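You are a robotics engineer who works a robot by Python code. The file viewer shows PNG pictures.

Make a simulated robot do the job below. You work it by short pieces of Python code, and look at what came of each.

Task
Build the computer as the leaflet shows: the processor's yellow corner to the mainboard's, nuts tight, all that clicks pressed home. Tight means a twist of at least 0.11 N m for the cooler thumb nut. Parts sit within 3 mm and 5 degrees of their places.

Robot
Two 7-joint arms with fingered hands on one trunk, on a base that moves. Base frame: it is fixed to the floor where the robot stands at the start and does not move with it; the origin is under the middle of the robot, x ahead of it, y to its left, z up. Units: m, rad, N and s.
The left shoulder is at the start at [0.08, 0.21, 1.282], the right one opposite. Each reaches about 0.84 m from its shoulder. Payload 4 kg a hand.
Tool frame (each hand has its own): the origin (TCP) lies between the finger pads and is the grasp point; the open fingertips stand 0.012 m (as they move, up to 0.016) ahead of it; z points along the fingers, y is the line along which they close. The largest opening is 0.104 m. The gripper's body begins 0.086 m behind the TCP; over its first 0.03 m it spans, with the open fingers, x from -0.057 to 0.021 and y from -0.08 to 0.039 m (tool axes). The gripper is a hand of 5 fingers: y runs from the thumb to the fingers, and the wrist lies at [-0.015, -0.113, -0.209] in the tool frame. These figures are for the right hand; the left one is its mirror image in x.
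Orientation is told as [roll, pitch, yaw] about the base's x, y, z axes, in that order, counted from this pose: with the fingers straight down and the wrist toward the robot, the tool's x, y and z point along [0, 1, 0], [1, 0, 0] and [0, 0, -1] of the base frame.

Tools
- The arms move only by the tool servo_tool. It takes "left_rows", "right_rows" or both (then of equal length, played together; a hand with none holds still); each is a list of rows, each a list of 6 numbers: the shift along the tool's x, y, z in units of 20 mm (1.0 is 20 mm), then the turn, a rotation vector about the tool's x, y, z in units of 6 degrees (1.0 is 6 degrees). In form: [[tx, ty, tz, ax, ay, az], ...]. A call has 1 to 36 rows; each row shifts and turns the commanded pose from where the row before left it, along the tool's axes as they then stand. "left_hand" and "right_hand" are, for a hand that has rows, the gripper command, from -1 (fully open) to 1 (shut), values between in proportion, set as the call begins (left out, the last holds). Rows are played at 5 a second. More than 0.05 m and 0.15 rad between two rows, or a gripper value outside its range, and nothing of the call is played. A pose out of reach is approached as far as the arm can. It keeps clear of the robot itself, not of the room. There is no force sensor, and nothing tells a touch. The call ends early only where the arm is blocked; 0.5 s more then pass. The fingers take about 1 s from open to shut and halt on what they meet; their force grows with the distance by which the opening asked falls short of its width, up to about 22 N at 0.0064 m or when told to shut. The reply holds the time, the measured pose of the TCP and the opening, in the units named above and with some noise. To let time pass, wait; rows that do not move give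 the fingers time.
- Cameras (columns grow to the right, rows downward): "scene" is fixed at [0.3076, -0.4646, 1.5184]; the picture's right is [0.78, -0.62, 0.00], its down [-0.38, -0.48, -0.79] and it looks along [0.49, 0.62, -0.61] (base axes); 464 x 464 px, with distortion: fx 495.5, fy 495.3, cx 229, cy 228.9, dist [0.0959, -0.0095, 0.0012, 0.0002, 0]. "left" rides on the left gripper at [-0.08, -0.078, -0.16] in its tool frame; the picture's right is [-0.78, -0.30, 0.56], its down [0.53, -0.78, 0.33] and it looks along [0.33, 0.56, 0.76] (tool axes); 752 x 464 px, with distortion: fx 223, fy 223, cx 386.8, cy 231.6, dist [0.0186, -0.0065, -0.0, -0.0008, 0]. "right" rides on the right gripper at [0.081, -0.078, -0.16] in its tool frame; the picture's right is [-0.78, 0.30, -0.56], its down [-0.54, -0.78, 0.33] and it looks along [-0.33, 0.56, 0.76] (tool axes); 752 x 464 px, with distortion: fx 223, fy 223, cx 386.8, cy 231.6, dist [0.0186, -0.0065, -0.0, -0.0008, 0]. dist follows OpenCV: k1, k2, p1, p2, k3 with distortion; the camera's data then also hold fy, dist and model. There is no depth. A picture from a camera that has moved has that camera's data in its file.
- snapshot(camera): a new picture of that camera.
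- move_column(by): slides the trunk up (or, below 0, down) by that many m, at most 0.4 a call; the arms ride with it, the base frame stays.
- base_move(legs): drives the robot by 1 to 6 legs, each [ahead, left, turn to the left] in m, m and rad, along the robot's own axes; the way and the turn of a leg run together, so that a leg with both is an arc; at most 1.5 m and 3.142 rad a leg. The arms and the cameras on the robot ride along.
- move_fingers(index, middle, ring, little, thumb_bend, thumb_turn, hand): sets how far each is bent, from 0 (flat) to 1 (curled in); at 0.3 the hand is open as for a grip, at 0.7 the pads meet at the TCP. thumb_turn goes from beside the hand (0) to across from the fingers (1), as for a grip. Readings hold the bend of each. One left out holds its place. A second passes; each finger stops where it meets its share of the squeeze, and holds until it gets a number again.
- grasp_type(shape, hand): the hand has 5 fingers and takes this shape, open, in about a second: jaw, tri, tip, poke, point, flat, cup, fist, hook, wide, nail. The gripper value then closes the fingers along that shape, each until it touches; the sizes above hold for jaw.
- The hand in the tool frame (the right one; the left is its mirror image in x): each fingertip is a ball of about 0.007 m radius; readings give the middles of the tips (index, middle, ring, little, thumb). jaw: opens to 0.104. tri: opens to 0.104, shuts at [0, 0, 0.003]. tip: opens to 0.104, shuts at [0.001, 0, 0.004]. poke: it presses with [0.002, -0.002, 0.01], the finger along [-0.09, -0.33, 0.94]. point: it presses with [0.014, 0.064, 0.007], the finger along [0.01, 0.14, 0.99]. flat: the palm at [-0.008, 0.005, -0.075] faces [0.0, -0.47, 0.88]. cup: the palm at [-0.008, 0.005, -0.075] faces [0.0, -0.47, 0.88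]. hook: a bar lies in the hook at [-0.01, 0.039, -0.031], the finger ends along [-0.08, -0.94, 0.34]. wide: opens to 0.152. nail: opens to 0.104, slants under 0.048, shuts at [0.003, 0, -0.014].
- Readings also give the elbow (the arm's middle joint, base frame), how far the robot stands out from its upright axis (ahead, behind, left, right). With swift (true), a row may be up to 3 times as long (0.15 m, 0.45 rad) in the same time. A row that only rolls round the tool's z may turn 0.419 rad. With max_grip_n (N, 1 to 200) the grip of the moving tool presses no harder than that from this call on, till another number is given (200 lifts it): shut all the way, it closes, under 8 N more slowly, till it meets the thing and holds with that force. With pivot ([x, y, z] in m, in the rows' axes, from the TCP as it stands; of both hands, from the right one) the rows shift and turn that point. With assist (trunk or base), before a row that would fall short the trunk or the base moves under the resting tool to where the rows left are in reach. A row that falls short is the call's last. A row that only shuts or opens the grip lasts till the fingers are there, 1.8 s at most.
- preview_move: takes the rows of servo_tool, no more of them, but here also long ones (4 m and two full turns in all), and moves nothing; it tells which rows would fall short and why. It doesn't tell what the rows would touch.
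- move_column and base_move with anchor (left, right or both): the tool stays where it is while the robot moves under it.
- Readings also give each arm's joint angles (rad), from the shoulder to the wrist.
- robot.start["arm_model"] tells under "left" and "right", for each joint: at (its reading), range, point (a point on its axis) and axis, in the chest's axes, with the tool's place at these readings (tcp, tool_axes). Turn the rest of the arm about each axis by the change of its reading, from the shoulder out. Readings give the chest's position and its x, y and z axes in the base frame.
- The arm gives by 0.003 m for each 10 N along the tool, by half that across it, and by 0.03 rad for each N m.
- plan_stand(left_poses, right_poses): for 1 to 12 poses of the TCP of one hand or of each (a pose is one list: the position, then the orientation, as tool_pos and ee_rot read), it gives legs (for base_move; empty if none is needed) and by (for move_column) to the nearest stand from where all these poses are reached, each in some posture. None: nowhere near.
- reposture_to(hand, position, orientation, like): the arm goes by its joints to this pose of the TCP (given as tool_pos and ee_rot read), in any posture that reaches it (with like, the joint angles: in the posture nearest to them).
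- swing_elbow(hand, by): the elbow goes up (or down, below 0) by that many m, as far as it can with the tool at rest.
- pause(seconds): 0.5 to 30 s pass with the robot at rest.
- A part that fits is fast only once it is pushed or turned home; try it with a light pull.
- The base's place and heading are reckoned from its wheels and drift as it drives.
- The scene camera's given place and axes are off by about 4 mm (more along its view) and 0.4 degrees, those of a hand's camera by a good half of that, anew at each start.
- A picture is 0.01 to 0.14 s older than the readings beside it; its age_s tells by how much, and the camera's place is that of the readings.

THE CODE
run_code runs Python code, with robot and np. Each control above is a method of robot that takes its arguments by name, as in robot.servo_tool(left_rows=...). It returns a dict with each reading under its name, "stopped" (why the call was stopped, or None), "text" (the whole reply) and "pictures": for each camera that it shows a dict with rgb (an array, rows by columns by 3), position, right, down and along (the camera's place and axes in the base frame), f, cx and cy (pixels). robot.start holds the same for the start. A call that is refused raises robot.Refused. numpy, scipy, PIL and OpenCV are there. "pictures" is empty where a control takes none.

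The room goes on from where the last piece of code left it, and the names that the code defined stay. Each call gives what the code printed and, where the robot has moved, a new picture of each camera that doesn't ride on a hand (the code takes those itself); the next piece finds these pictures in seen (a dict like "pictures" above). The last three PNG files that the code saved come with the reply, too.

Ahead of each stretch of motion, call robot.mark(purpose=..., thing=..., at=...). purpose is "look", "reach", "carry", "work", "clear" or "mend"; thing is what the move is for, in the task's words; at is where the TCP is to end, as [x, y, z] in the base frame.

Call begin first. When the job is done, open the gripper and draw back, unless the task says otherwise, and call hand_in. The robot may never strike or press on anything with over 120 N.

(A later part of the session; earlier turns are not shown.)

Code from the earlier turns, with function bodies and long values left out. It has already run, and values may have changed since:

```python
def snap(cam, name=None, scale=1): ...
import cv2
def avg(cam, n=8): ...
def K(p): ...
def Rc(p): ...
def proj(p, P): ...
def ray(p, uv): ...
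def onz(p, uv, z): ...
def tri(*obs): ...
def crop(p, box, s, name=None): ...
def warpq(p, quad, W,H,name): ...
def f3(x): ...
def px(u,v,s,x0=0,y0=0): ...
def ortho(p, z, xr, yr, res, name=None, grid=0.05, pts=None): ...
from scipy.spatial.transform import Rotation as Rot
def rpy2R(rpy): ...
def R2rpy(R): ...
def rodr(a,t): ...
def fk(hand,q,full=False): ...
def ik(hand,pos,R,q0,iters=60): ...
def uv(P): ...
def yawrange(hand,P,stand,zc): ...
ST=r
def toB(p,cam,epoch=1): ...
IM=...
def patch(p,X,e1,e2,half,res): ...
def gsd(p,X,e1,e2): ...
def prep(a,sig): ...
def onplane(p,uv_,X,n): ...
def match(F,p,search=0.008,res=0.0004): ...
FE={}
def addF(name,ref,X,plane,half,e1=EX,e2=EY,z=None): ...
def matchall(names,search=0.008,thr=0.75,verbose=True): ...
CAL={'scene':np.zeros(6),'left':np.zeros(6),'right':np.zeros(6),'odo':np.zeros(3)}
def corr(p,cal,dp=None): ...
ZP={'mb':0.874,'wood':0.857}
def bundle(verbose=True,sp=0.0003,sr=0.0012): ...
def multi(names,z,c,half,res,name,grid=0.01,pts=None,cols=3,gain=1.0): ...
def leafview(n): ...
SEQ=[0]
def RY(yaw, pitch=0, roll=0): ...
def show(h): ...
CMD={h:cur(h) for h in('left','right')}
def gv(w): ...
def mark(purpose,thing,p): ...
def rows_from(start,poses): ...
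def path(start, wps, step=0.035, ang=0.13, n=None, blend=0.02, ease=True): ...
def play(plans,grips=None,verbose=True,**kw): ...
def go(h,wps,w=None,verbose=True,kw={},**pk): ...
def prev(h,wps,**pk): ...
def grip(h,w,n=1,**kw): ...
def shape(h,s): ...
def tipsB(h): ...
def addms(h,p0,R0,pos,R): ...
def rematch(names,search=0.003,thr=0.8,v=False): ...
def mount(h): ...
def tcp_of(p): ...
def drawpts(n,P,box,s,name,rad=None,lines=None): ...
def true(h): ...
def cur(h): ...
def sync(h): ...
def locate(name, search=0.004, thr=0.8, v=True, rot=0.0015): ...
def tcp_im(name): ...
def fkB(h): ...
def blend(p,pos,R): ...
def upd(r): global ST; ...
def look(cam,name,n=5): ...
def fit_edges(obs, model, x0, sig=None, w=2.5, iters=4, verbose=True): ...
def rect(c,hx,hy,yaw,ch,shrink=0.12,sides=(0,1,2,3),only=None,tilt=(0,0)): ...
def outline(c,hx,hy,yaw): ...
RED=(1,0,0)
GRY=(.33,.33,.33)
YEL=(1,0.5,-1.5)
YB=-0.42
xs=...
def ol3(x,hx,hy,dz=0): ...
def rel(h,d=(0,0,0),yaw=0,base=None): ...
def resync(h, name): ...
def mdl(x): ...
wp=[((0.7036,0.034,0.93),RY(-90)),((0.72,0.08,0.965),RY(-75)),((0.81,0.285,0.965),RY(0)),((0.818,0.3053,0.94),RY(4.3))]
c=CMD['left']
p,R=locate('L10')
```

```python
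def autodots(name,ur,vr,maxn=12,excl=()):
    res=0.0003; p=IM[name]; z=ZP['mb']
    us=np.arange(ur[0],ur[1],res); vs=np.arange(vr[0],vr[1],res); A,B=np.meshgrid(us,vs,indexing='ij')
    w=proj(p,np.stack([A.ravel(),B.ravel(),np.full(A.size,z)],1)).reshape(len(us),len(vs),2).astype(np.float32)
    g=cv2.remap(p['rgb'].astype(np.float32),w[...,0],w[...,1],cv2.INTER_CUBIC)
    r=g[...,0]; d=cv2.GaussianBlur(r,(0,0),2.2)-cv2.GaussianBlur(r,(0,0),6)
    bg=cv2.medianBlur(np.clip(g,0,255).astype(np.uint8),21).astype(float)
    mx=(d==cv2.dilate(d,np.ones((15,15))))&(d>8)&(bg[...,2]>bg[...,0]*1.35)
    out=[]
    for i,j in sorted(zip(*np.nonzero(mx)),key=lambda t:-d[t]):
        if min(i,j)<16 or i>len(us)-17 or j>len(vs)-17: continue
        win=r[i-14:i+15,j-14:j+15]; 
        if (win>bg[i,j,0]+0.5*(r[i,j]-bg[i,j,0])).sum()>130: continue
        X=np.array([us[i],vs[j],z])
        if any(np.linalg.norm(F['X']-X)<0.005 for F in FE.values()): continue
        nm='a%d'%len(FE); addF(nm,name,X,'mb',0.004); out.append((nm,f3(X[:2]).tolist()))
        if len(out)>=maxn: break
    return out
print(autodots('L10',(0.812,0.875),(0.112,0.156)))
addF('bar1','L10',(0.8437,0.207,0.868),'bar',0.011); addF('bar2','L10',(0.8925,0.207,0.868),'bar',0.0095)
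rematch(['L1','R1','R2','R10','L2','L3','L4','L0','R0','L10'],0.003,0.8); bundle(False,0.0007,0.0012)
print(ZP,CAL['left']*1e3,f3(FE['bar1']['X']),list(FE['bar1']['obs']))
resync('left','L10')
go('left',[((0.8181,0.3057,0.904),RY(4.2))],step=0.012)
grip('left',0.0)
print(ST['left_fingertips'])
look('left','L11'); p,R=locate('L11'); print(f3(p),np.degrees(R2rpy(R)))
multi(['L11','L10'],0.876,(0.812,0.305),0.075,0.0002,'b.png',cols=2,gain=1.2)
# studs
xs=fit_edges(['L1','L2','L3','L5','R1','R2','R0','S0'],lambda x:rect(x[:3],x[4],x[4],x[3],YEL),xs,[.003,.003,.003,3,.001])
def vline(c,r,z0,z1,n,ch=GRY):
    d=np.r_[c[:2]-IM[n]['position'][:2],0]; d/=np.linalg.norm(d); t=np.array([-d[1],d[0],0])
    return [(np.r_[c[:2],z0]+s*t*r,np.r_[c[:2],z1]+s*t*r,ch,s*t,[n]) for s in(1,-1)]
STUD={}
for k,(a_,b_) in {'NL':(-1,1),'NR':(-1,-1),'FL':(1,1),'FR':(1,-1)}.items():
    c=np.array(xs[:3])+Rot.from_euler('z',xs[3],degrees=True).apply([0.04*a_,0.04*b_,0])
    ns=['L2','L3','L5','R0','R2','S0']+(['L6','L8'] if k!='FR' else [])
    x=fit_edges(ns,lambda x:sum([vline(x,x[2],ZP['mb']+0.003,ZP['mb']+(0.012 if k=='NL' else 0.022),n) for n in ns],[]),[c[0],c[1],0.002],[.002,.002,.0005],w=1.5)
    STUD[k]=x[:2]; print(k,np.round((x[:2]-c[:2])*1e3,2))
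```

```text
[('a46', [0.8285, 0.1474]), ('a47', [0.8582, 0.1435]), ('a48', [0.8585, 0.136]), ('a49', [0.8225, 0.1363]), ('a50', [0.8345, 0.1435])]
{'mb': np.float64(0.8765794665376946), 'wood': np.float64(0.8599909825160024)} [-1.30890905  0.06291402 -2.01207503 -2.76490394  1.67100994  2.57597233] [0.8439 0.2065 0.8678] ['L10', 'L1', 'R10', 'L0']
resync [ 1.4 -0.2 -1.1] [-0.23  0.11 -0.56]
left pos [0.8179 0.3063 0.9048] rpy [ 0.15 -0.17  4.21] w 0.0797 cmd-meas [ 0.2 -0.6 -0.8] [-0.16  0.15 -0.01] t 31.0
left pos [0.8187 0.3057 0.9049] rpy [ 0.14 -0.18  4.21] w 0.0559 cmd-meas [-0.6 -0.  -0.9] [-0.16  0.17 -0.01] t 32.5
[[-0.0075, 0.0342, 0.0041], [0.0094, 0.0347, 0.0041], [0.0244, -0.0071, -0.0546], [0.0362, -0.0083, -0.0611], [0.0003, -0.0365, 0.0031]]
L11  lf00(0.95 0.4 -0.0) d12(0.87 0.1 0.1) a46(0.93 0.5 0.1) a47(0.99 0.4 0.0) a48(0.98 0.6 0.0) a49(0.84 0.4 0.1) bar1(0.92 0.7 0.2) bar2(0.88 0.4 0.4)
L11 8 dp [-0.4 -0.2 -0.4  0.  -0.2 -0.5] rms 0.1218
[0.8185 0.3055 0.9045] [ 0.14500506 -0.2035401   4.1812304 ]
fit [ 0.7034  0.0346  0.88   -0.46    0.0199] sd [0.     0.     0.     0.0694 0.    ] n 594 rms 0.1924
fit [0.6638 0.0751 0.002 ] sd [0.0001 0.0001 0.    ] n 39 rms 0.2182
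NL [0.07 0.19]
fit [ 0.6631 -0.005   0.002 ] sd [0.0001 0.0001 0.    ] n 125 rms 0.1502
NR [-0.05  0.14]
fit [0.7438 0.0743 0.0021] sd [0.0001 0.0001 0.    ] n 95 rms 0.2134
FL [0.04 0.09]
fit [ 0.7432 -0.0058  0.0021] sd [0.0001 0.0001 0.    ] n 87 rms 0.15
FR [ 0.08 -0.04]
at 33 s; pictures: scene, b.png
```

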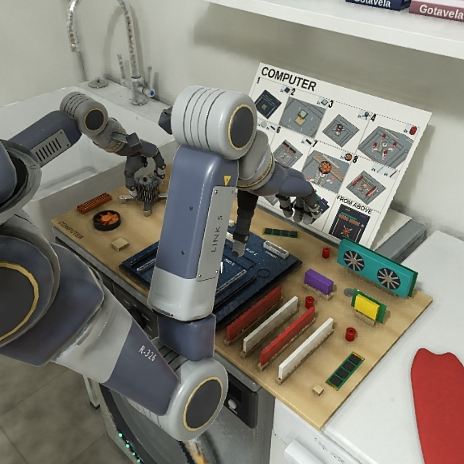

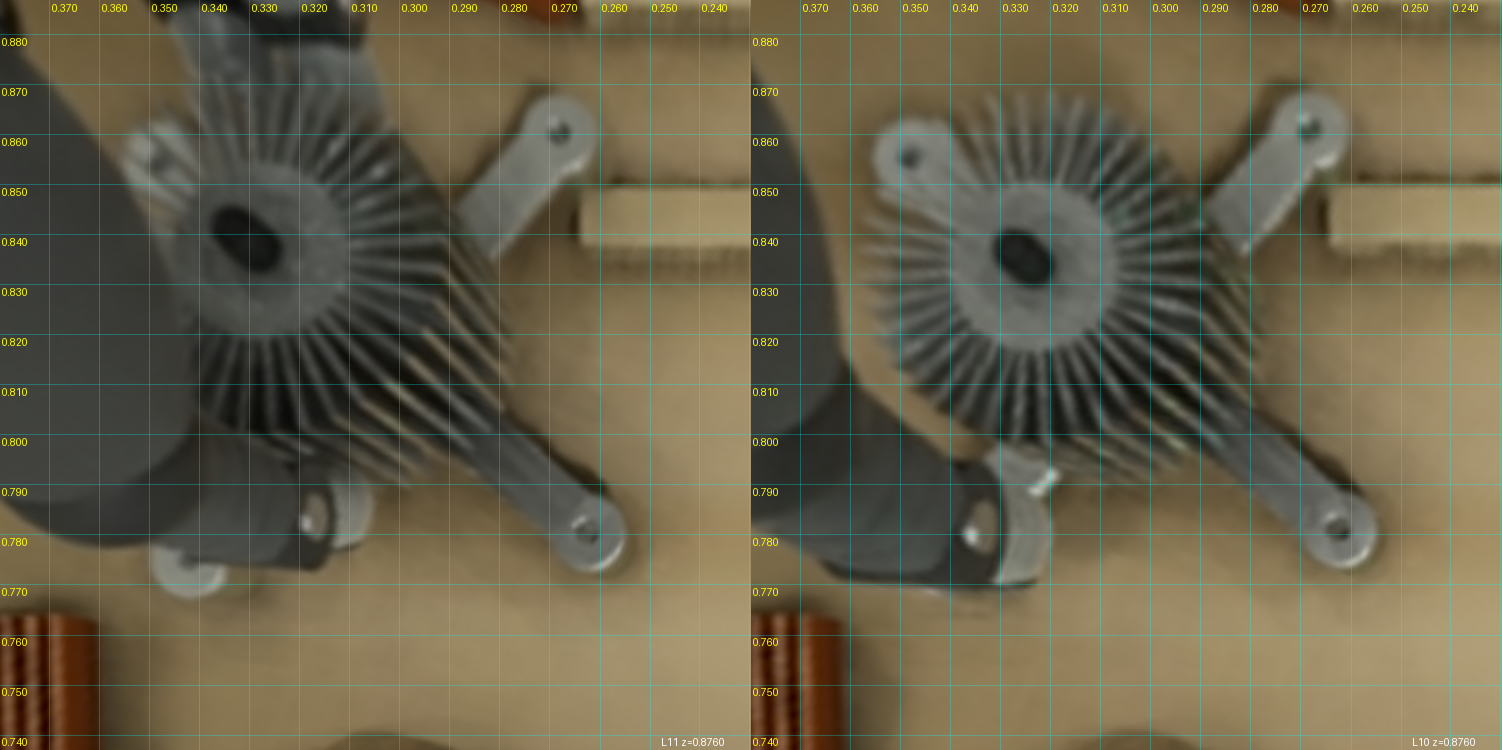

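```python
YB=-0.46; C0=np.array([xs[0],xs[1],0])
resync('left','L11')
mark('carry','cooler',[C0[0],C0[1],0.921])
wp=[((0.8185,0.3055,0.94),RY(4.2)),((0.795,0.25,0.968),RY(3.2)),((C0[0]+0.005,C0[1]+0.012,0.968),RY(YB)),((C0[0]+0.001,C0[1],0.954),RY(YB))]
go('left',wp,step=0.025,blend=0.012)
look('left','L12'); p,R=locate('L12'); print(f3(p),np.degrees(R2rpy(R)),ST['left_fingertips'])
look('right','R12'); locate('R12',v=False)
crop(IM['L12'],(300,150,600,400),5,'a.png')
zt=p[2]-0.9045+0.876
P4=[np.r_[STUD[k],0] for k in STUD]
multi(['L12','R12'],zt,C0,0.06,0.00015,'b.png',cols=2,gain=1.3,pts=P4)
```

```text
resync [ 0.4 -0.2  0.5] [ 0.16 -0.19 -0.02]
left pos [0.7053 0.0325 0.9542] rpy [ 0.14  0.28 -0.32] w 0.0464 cmd-meas [-0.9  2.1 -0.2] [-0.14 -0.28 -0.14] t 36.4
L12  slot1(0.94 1.3 -0.3) slot2(0.85 1.1 -0.3) power(0.94 1.2 -0.4) caps(0.98 0.8 0.1) ssdFa(0.93 1.4 -0.1) ssdFb(0.93 1.5 -1.0) lf00(0.86 0.7 -0.8) lf01(0.95 0.7 -0.6) lf02(0.95 0.7 -0.4) lf10(0.96 0.6 -0.8) lf11(0.97 0.5 -0.6) lf12(0.93 0.5 -0.5) lf20(0.96 0.3 -0.7) lf21(0.96 0.4 -0.5) d1(0.91 0.9 -0.1) d7(0.93 1.0 0.0) d10(0.88 1.5 -0.4) d11(0.94 1.1 -0.2) d13(0.91 0.7 -0.5) d14(0.88 0.8 0.1) compL2a(0.90 1.5 1.0) compL2b(0.85 1.3 1.0) a50(0.83 1.8 -2.0)
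L12 23 dp [-0.9  0.1 -0.4  0.  -0.2  0.7] rms 0.1322
[0.7044 0.0327 0.9539] [ 0.13992477  0.27260783 -0.27318065] [[-0.0088, 0.0315, 0.0045], [0.0091, 0.0314, 0.0034], [0.0247, -0.0048, -0.0665], [0.0371, -0.006, -0.0714], [-0.0006, -0.0345, 0.0027]]
at 36 s; pictures: scene, a.png, b.png
```

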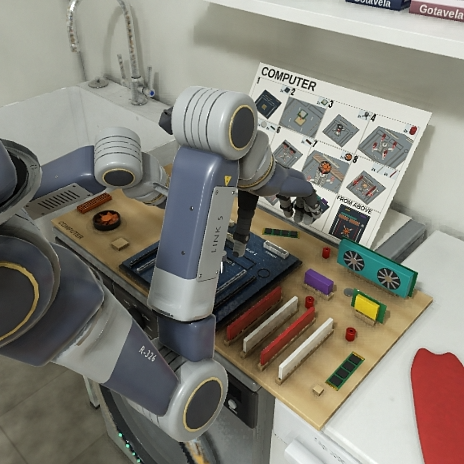

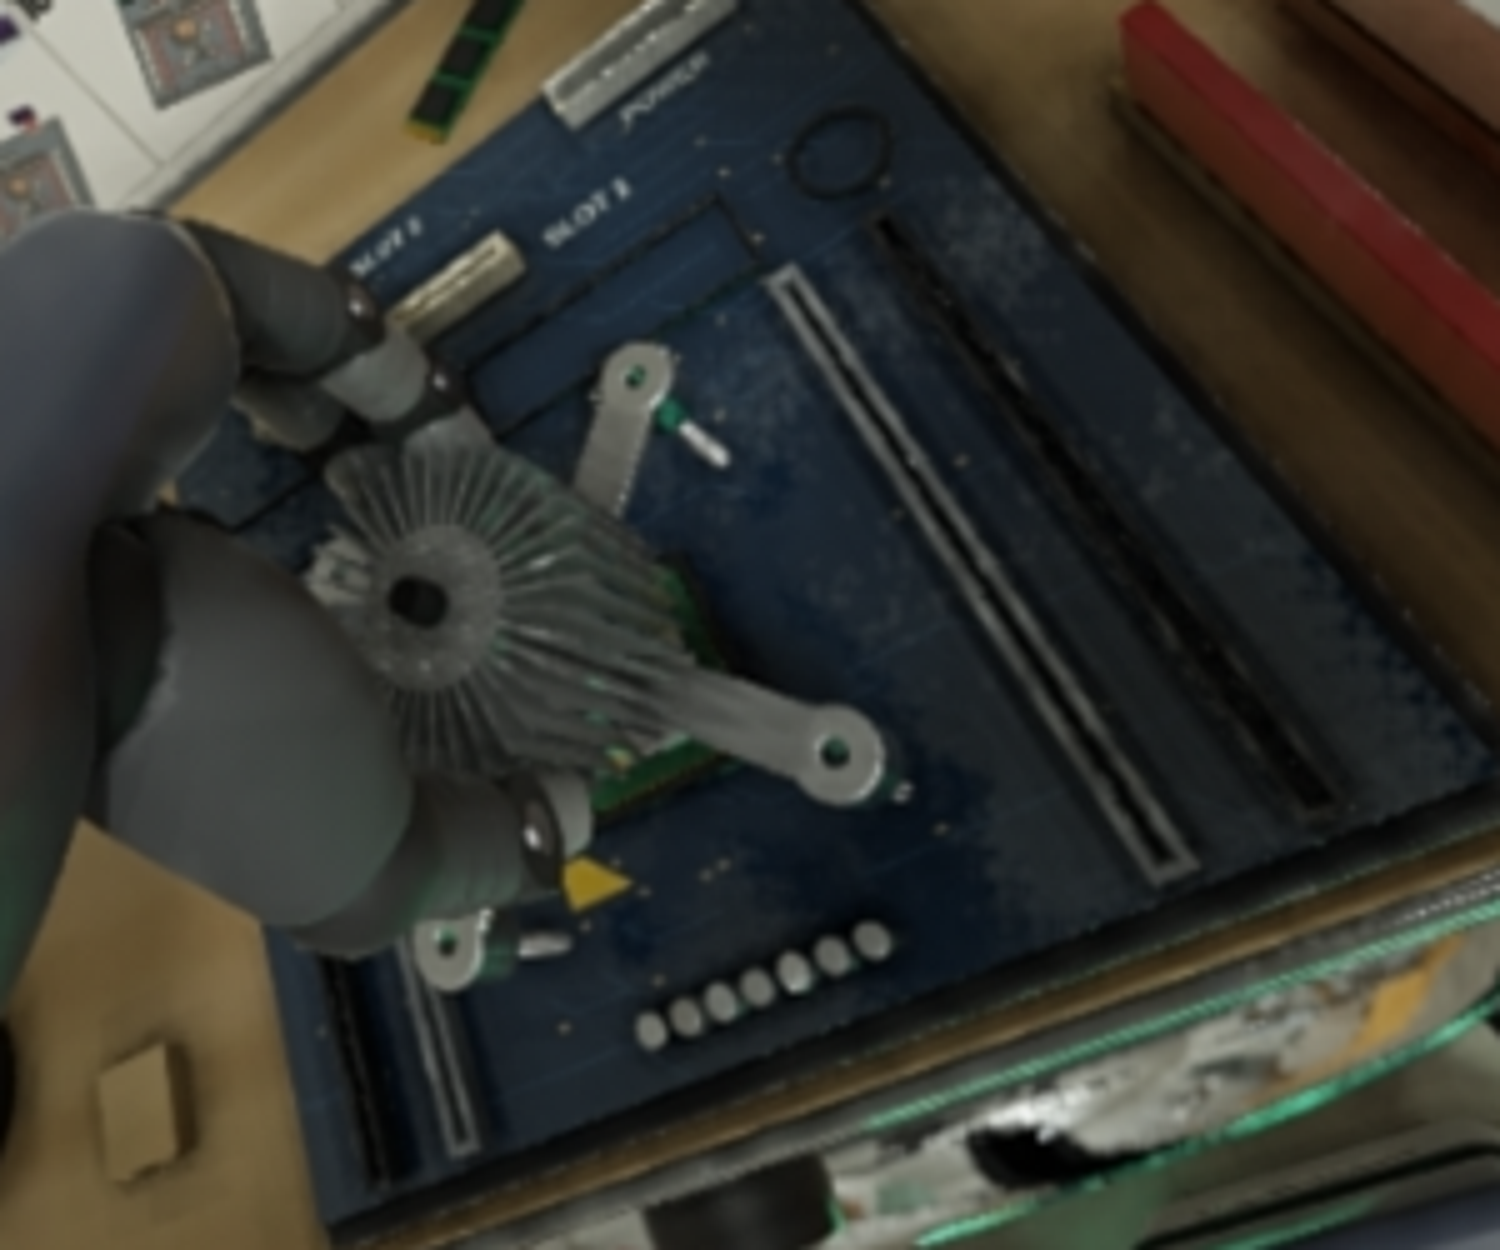

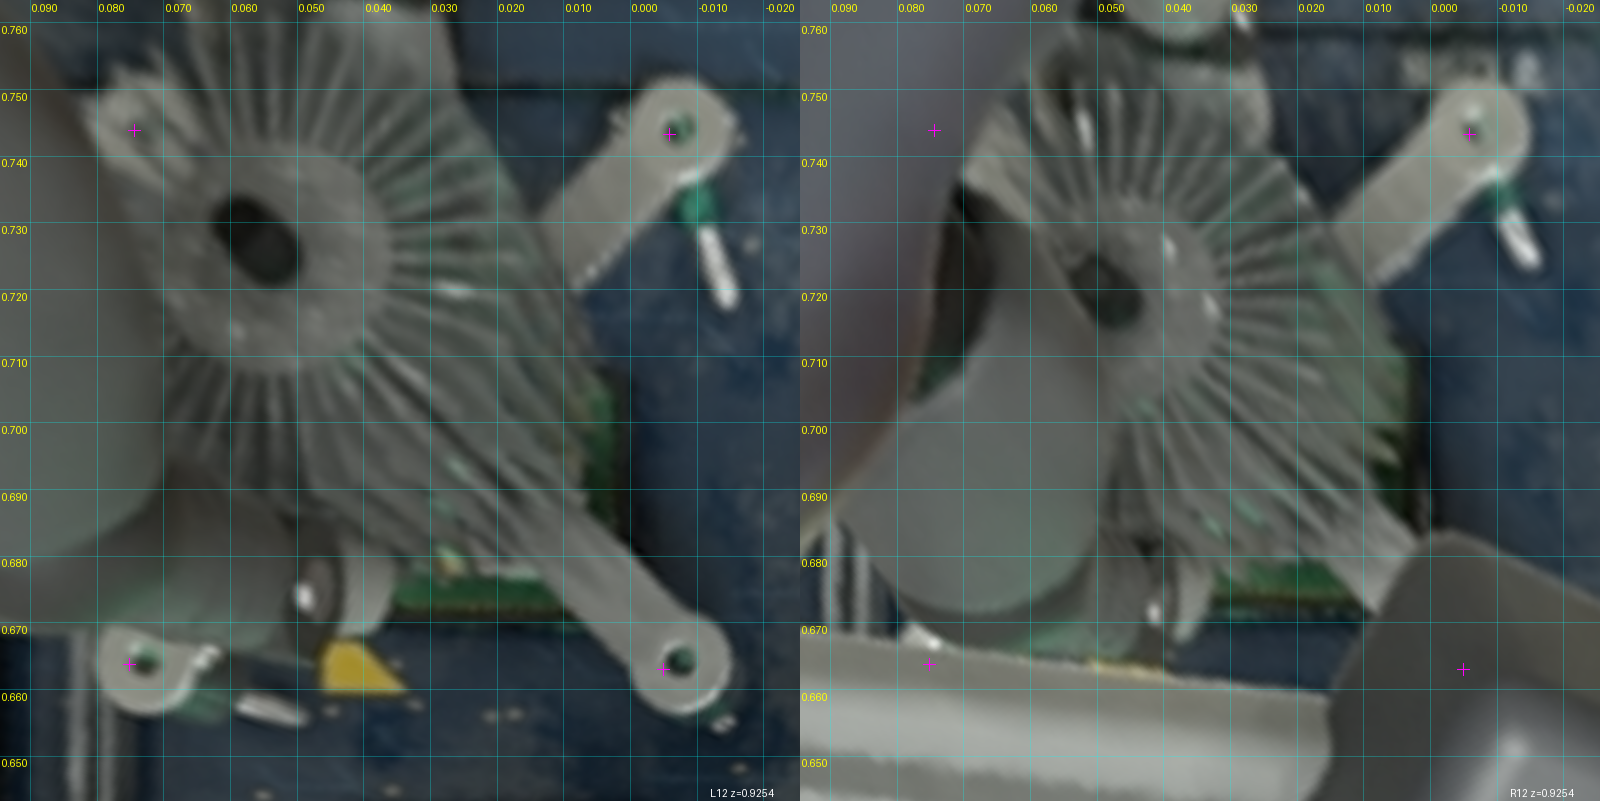

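```python
def circ(c,r,R,ch,a0=0,a1=360,n=12,only=None):
    an=np.radians(np.linspace(a0,a1,n+1)); E=[]
    for a,b in zip(an[:-1],an[1:]):
        m=(a+b)/2; o=R@np.array([np.cos(m),np.sin(m),0]); t=R@np.array([-np.sin(m),np.cos(m),0]); h=r*(b-a)/2*0.5
        E.append((c+o*r-t*h,c+o*r+t*h,ch,o)+((only,) if only else ()))
    return E
def Rx(x): return Rot.from_euler('xyz',[x[4],x[5],x[3]],degrees=True).as_matrix()
def coolm(x,l,r):
    R=Rx(x); c=np.array(x[:3]); H=lambda a,b:c+R@np.array([.04*a,.04*b,0]); NEG=(-.33,-.33,-.33)
    E=circ(H(-1,-1),x[6],R,RED,110,340,12,[l])+circ(H(1,-1),x[6],R,RED,-130,70,10,[l,r])+circ(H(-1,1),x[6],R,RED,80,200,7,[l])
    E+=circ(H(-1,-1),x[7],R,NEG,0,360,8,[l])+circ(H(1,-1),x[7],R,NEG,0,360,8,[l])+circ(H(-1,1),x[7],R,NEG,0,360,8,[l])
    return E
xk=fit_edges(['L12','R12'],lambda x:coolm(x,'L12','R12'),[0.7043,0.0325,zt,-0.3,0,0,0.0075,0.0023],[.002,.002,.002,2,2,2,.0005,.0005],w=1.5)
def circpts(c,r,R=np.eye(3)): a=np.linspace(0,2*np.pi,40); return np.array(c)+np.c_[r*np.cos(a),r*np.sin(a),0*a]@R.T
R=Rx(xk); Ls=[circpts(xk[:3]+R@[.04*a,.04*b,0],r,R) for a in(1,-1) for b in(1,-1) for r in xk[6:8]]
drawpts('L12',None,(350,200,500,360),8,'a.png',lines=Ls)
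for k,(a_,b_) in {'NL':(-1,1),'NR':(-1,-1),'FL':(1,1),'FR':(1,-1)}.items():
    f=xk[:3]+R@[.04*a_,.04*b_,-0.016]; print(k,np.round((f[:2]-STUD[k])*1e3,1),f3(f[2]))
```

```text
fit [0.7042 0.0327 0.9252 0.0513 0.1904 0.014  0.0076 0.0021] sd [1.000e-04 1.000e-04 2.000e-04 5.310e-02 2.723e-01 2.373e-01 1.000e-04
 0.000e+00] n 124 rms 0.1718
NL [ 0.3 -2.4] 0.9093
NR [ 1.1 -2.3] 0.9091
FL [ 0.3 -1.6] 0.9093
FR [ 1.  -1.4] 0.909
at 36 s; pictures: a.png
```

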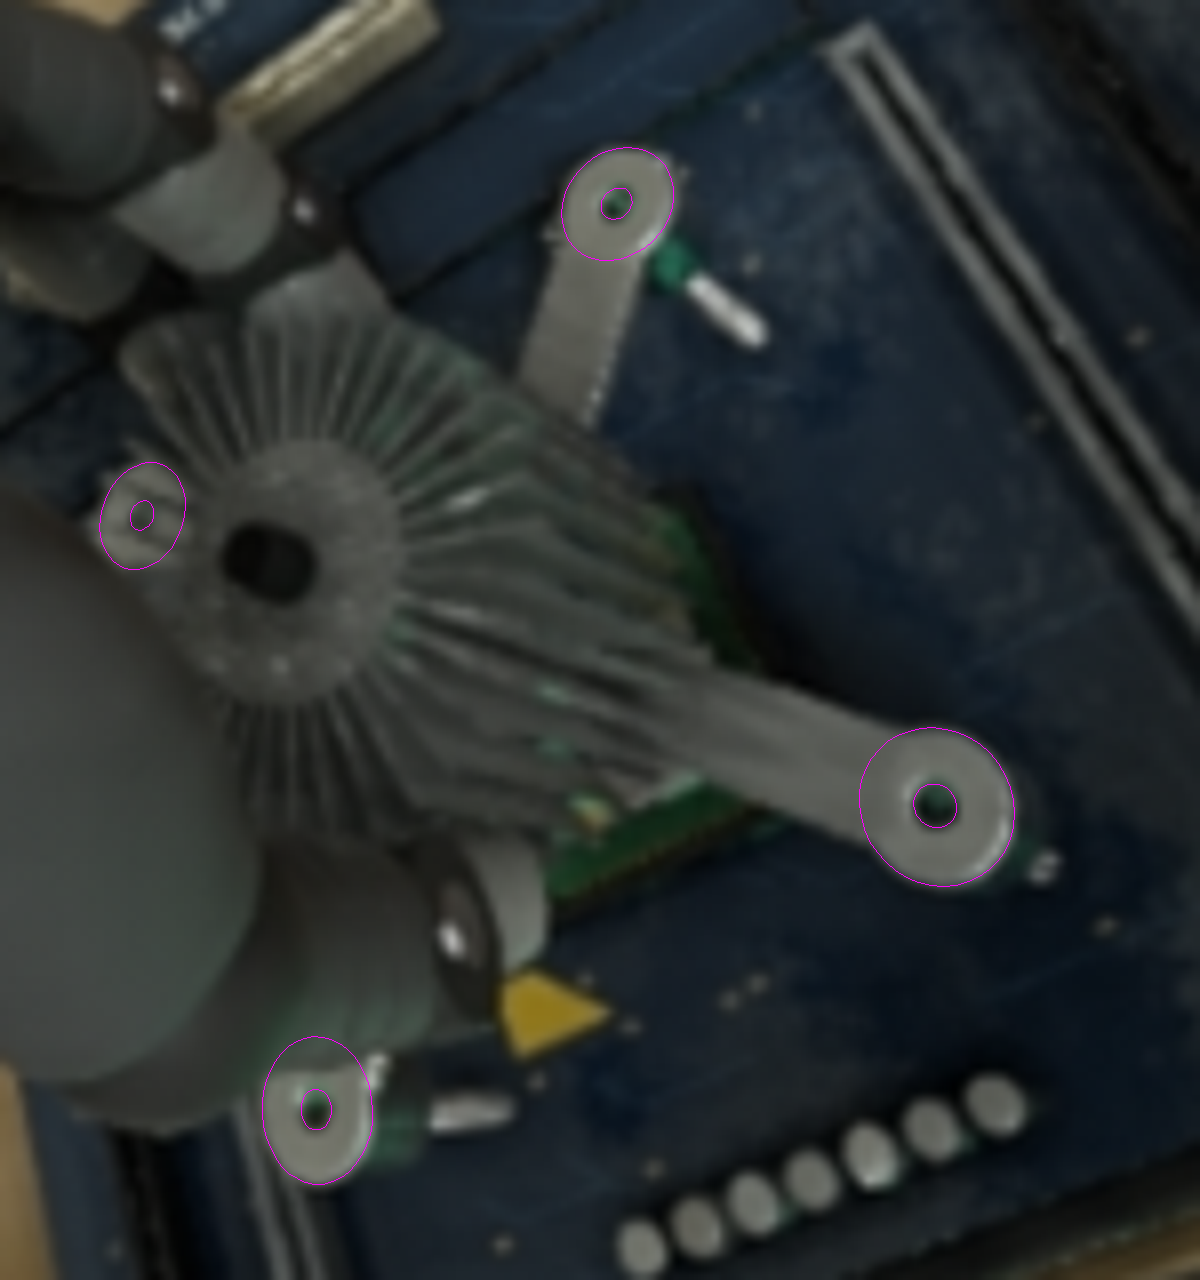

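```python
go('left',[rel('left',(-0.0007,0.0019,-0.0025),-0.6)],n=2)
look('left','L13'); p,R=locate('L13',v=False); print(f3(p),np.degrees(R2rpy(R)))
look('right','R13'); locate('R13',v=False)
def coolfit(l,r,x0):
    x=fit_edges([l,r],lambda x:coolm(x,l,r),x0,[.002,.002,.002,2,2,2,.0002,.0002],w=1.5); R=Rx(x)
    for k,(a_,b_) in {'NL':(-1,1),'NR':(-1,-1),'FL':(1,1),'FR':(1,-1)}.items():
        f=x[:3]+R@[.04*a_,.04*b_,-0.016]; print(k,np.round((f[:2]-STUD[k])*1e3,1),f3(f[2]))
    return x
xk=coolfit('L13','R13',xk+[-0.0007,0.0019,-0.0025,-0.5,0,0,0,0])
```

```text
left pos [0.7049 0.0353 0.9519] rpy [-0.2   0.   -0.81] w 0.0464 cmd-meas [-1.2  1.2 -0.4] [ 0.2  -0.01 -0.25] t 37.2
[0.704  0.0348 0.9523] [-0.19452254 -0.00987208 -0.79399787]
fit [ 0.704   0.0347  0.9235 -0.4721 -0.0486 -0.3426  0.0077  0.0021] sd [1.000e-04 1.000e-04 2.000e-04 5.330e-02 2.773e-01 2.445e-01 0.000e+00
 0.000e+00] n 122 rms 0.1781
NL [ 0.6 -0.1] 0.9072
NR [ 0.7 -0. ] 0.9073
FL [ 0.6 -0. ] 0.9077
FR [0.5 0.1] 0.9078
at 37 s; pictures: scene
```

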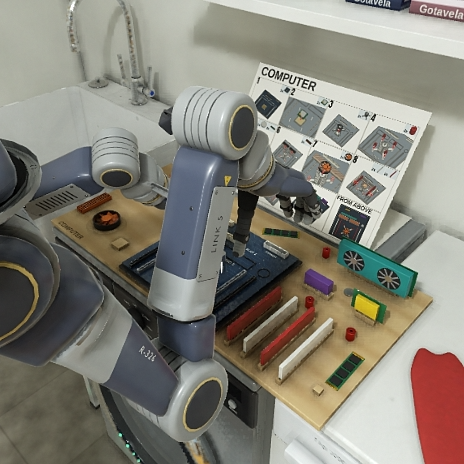

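```python
go('left',[rel('left',(-0.0006,0,-0.001)),rel('left',(-0.0006,0,-0.010))],step=0.003,blend=0,ease=False)
look('left','L14'); p,R=locate('L14',v=False); print(f3(p),np.degrees(R2rpy(R)))
look('right','R14'); locate('R14',v=False)
xk=coolfit('L14','R14',xk+[-0.0006,0,p[2]-0.9523,0,0,0,0,0])
if xk[2]<0.9155:
    go('left',[rel('left',(0,0,-(xk[2]-0.8926)-0.004))],step=0.006)
    look('left','L15'); p2,R=locate('L15',v=False); print(f3(p2),np.degrees(R2rpy(R)))
    look('right','R15'); locate('R15',v=False)
    xk=coolfit('L15','R15',xk+[0,0,p2[2]-p[2],0,0,0,0,0])
    crop(IM['L15'],(300,150,600,400),5,'a.png')
```

```text
left pos [0.7037 0.0351 0.9409] rpy [-0.18  0.03 -0.83] w 0.0464 cmd-meas [-0.5  1.3  0.6] [ 0.18 -0.04 -0.23] t 38.4
[0.7035 0.0352 0.9416] [-0.19505873  0.01651237 -0.77194231]
fit [ 0.7033  0.035   0.9131 -0.4907 -0.0796 -0.3106  0.0076  0.0021] sd [1.000e-04 1.000e-04 2.000e-04 5.290e-02 2.728e-01 2.379e-01 0.000e+00
 0.000e+00] n 122 rms 0.1661
NL [-0.   0.2] 0.8968
NR [0.  0.3] 0.8969
FL [-0.   0.3] 0.8972
FR [-0.1  0.4] 0.8974
left pos [0.7036 0.035  0.9204] rpy [-0.14 -0.1  -0.79] w 0.0462 cmd-meas [-0.5  1.5 -3.4] [ 0.14  0.1  -0.27] t 39.9
[0.7037 0.0351 0.9201] [-0.17070394 -0.13823064 -0.77962562]
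fit [ 0.7036  0.0346  0.8912 -1.1313 -0.0328 -0.0406  0.0077  0.0024] sd [1.000e-04 1.000e-04 3.000e-04 6.090e-02 3.178e-01 2.793e-01 1.000e-04
 1.000e-04] n 97 rms 0.2006
NL [0.6 0.4] 0.8751
NR [-0.2  0.4] 0.8752
FL [ 0.6 -0.5] 0.8752
FR [-0.4 -0.4] 0.8752
at 40 s; pictures: scene, a.png
```

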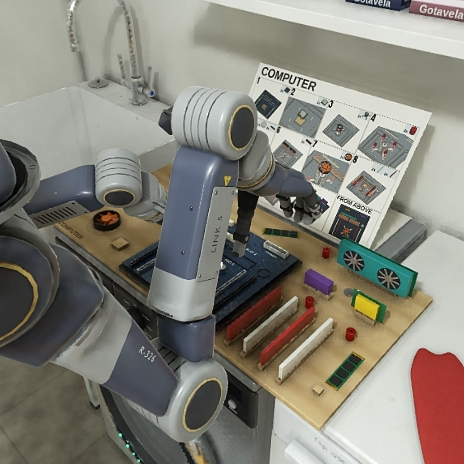

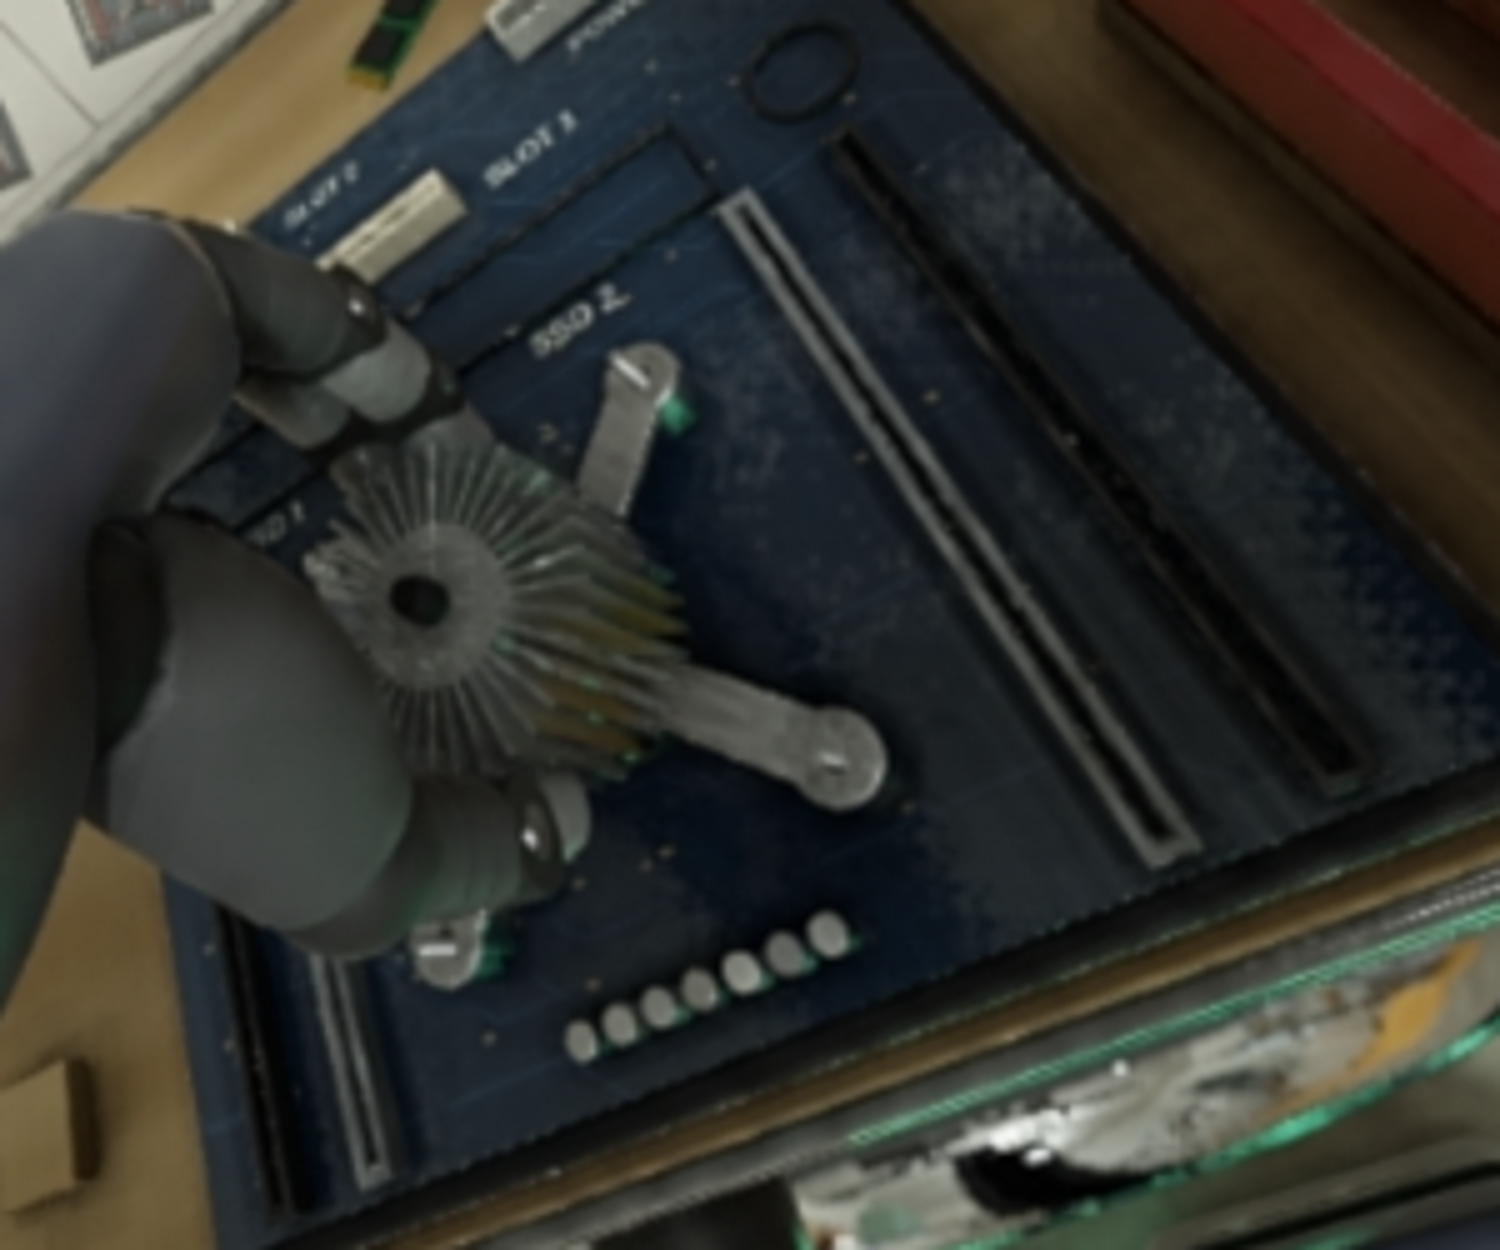

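```python
p,R=tcp_im('L4')
for nm,a,b in (('PIP',(323,210),(660,180)),('DIP',(455,345),(630,335)),('thIP',(497,748),(320,410))):
    X,e=tri((IM['L4'],px(*a,7,330,190)),(IM['S4'],px(*b,14,85,205))); print(nm,f3(R.T@(X-p)),e)
print(IM['L4']['tips']['left'])
p,R=tcp_im('L3')
for nm,a,b in (('PIP',(285,135),(745,205)),('DIP',(402,238),(745,350)),('thIP',(545,885),(232,552))):
    X,e=tri((IM['L3'],px(*a,7,330,190)),(IM['S3'],px(*b,14,85,205))); print(nm,f3(R.T@(X-p)),e)
print(IM['L3']['tips']['left'])
multi(['L10','L11','L1','R10','S0','L2'],0.879,(0.918,0.205),0.025,0.0001,'a.png',cols=3,gain=1.3)
crop(IM['S4'],(60,160,160,260),12,'b.png')
```

```text
PIP [-0.0198  0.0287 -0.0358] [array([1. , 1.1]), array([ 0.2, -0.5])]
DIP [-0.0182  0.0206 -0.0109] [array([0.4, 0.7]), array([ 0.2, -0.3])]
thIP [-0.0091 -0.0266 -0.0179] [array([-0.1, -1.6]), array([-0.6,  0.2])]
[[-0.0093  0.0157  0.003 ]
 [ 0.0094  0.0171  0.0025]
 [ 0.0254 -0.0072 -0.0582]
 [ 0.0359 -0.0081 -0.0642]
 [ 0.0004 -0.0164  0.0017]]
PIP [-0.018   0.0431 -0.0362] [array([-0.2, -0.2]), array([-0. ,  0.1])]
DIP [-0.0164  0.0405 -0.0103] [array([-0.1, -0.1]), array([-0. ,  0.1])]
thIP [-0.0078 -0.0417 -0.0161] [array([-0. ,  0.2]), array([ 0.1, -0. ])]
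[[-0.0086  0.0345  0.0036]
 [ 0.0101  0.0337  0.0038]
 [ 0.0248 -0.0067 -0.0552]
 [ 0.0363 -0.0085 -0.0614]
 [-0.0003 -0.0346  0.0027]]
at 40 s; pictures: a.png, b.png
```

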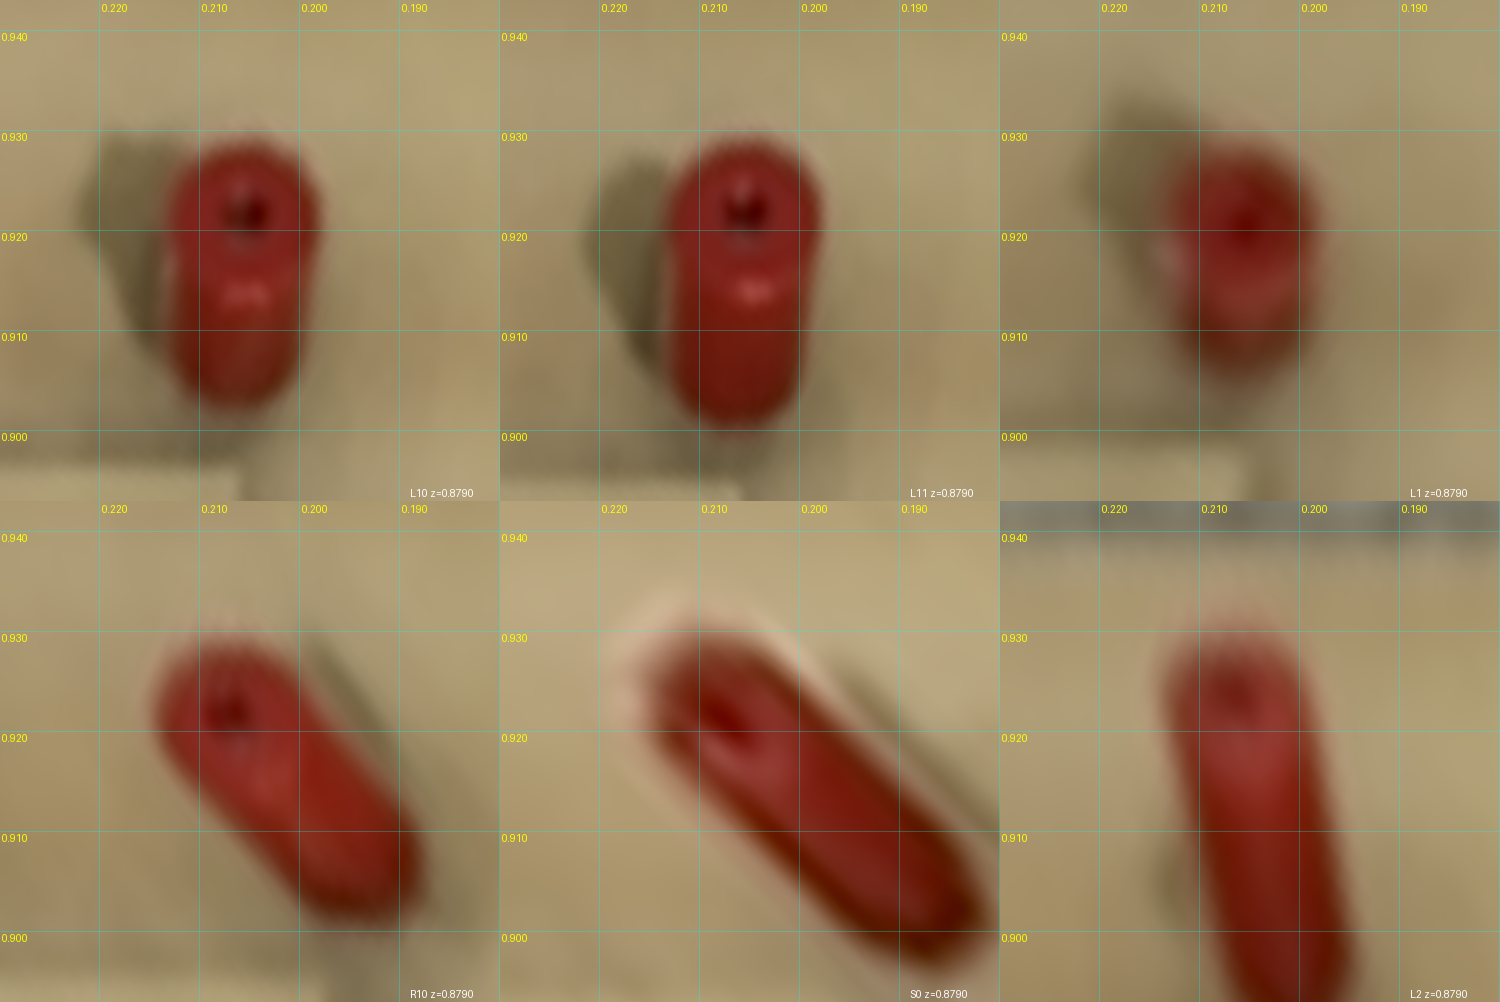

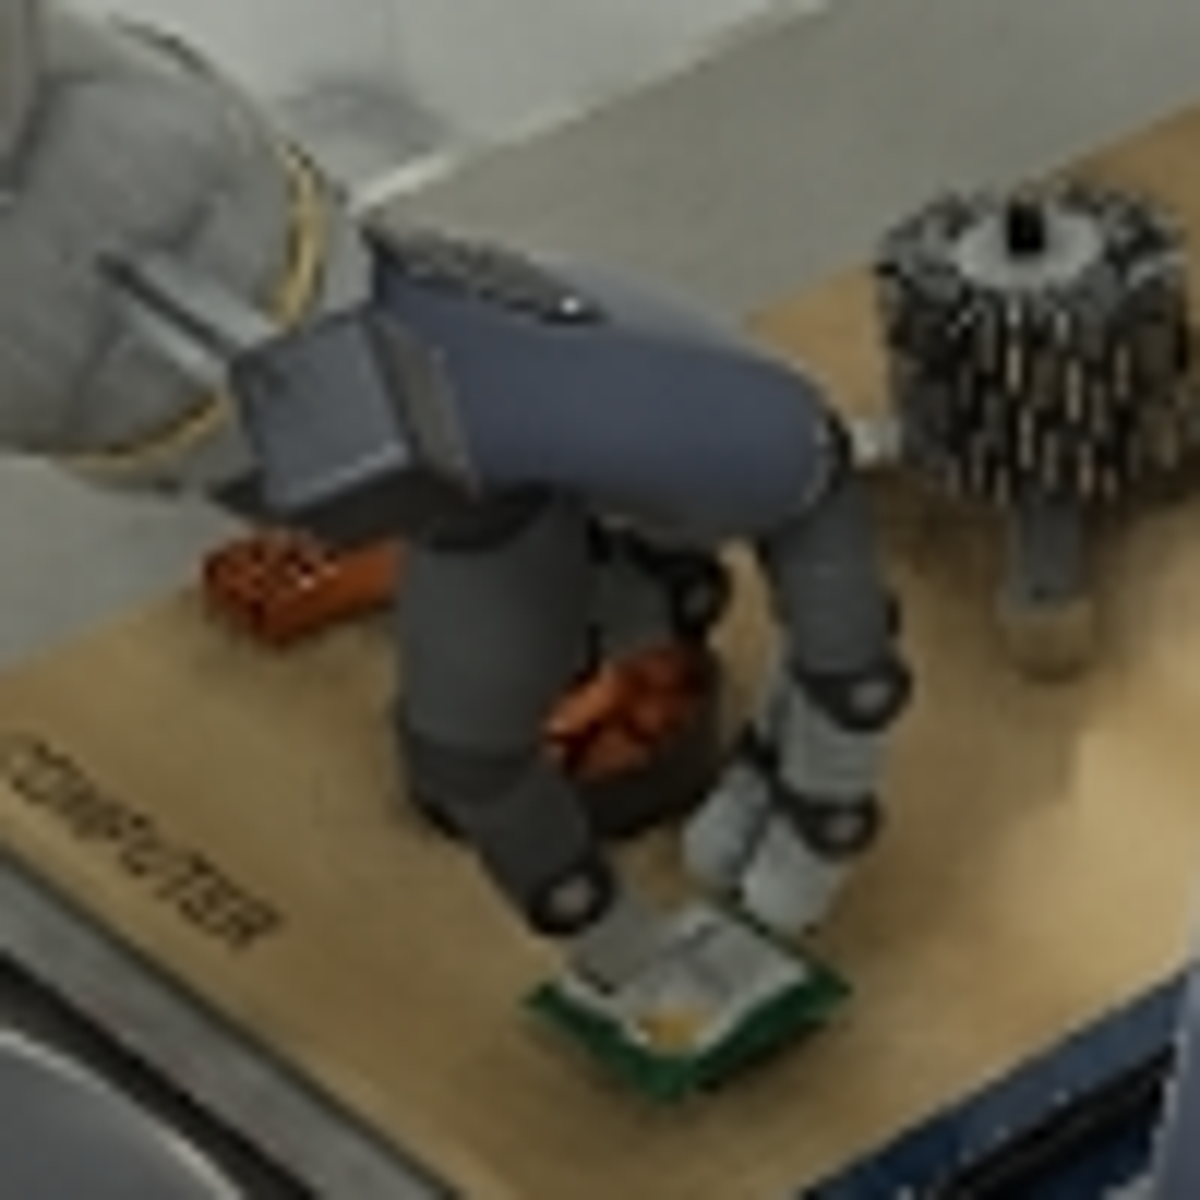

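```python
NUTC=(1,-1.6,0.3)
def cylsil(c,r,z0,z1,n,ch,top=True,bot=False):
    E=vline(c,r,z0,z1,n,ch); d=c[:2]-IM[n]['position'][:2]; a=np.degrees(np.arctan2(d[1],d[0]))
    if top: E+=circ(np.r_[c[:2],top],r,np.eye(3),ch,a-70,a+70,5,[n])
    if bot: E+=circ(np.r_[c[:2],bot],r,np.eye(3),ch,a+110,a+250,5,[n])
    return E
def nutfit(ns,c,r=0.0073,h=0.02,w=1.8):
    return fit_edges(ns,lambda x:sum([cylsil(x,x[3],x[2]-x[4]+0.002,x[2]-0.002,n,NUTC,x[2],x[2]-x[4]) for n in ns],[]),[c[0],c[1],c[2],r,h],[.003,.003,.003,.001,.002],w=w)
xn=nutfit(['L10','L11','L1','R10','S0','L2'],(0.9205,0.2058,0.88))
resync('left','L13')
mark('clear','cooler',[C0[0],C0[1],0.96])
c=CMD['left']
play({'left':[rel('left',(0,0,0.003))]*2+path(rel('left',(0,0,0.003)),[rel('left',(0,0,0.043))],step=0.02)},{'left':gv(0.074)},verbose=False)
mark('reach','cooler thumb nut',[xn[0],xn[1],0.8775])
go('left',[((0.86,0.16,0.965),RY(25)),((xn[0],xn[1],0.935),RY(35)),((xn[0],xn[1],0.90),RY(35))],w=0.027)
look('left','L16'); p,R=locate('L16'); print(f3(p),np.degrees(R2rpy(R)),ST['left_fingertips'])
crop(IM['L16'],(300,150,600,400),5,'a.png')
xn=nutfit(['L16','L10','L11','R10','S0'],xn[:3])
```

```text
fit [0.9199 0.2056 0.881  0.0071 0.0172] sd [0.0001 0.0001 0.0002 0.0001 0.0002] n 154 rms 0.1666
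resync [ 0.3 -1.6  0.8] [-0.19 -0.01  0.26]
left pos [0.9202 0.2066 0.901 ] rpy [ 0.51 -0.06 34.98] w 0.0257 cmd-meas [-0.3 -1.1 -1. ] [-0.45 -0.24  0.02] t 44.1
L16  lf00(0.93 0.3 -0.3) lf01(0.95 0.1 -0.6) a46(0.93 -0.5 -0.1) a47(0.96 -0.5 -0.1) a48(0.97 -0.3 -0.2)
L16 6 dp [ 0.2  0.5 -0.6 -0.7 -0.2  1.3] rms 0.1398
[0.9203 0.207  0.9004] [ 0.47083341 -0.04640776 35.05193445] [[-0.0092, 0.0212, 0.0042], [0.0086, 0.0214, 0.004], [0.0245, -0.0073, -0.0548], [0.0358, -0.0091, -0.0613], [0.0002, -0.0222, 0.0025]]
fit [0.9197 0.2055 0.8813 0.0072 0.0172] sd [0.0001 0.0001 0.0001 0.0001 0.0002] n 130 rms 0.1345
at 44 s; pictures: scene, a.png
```

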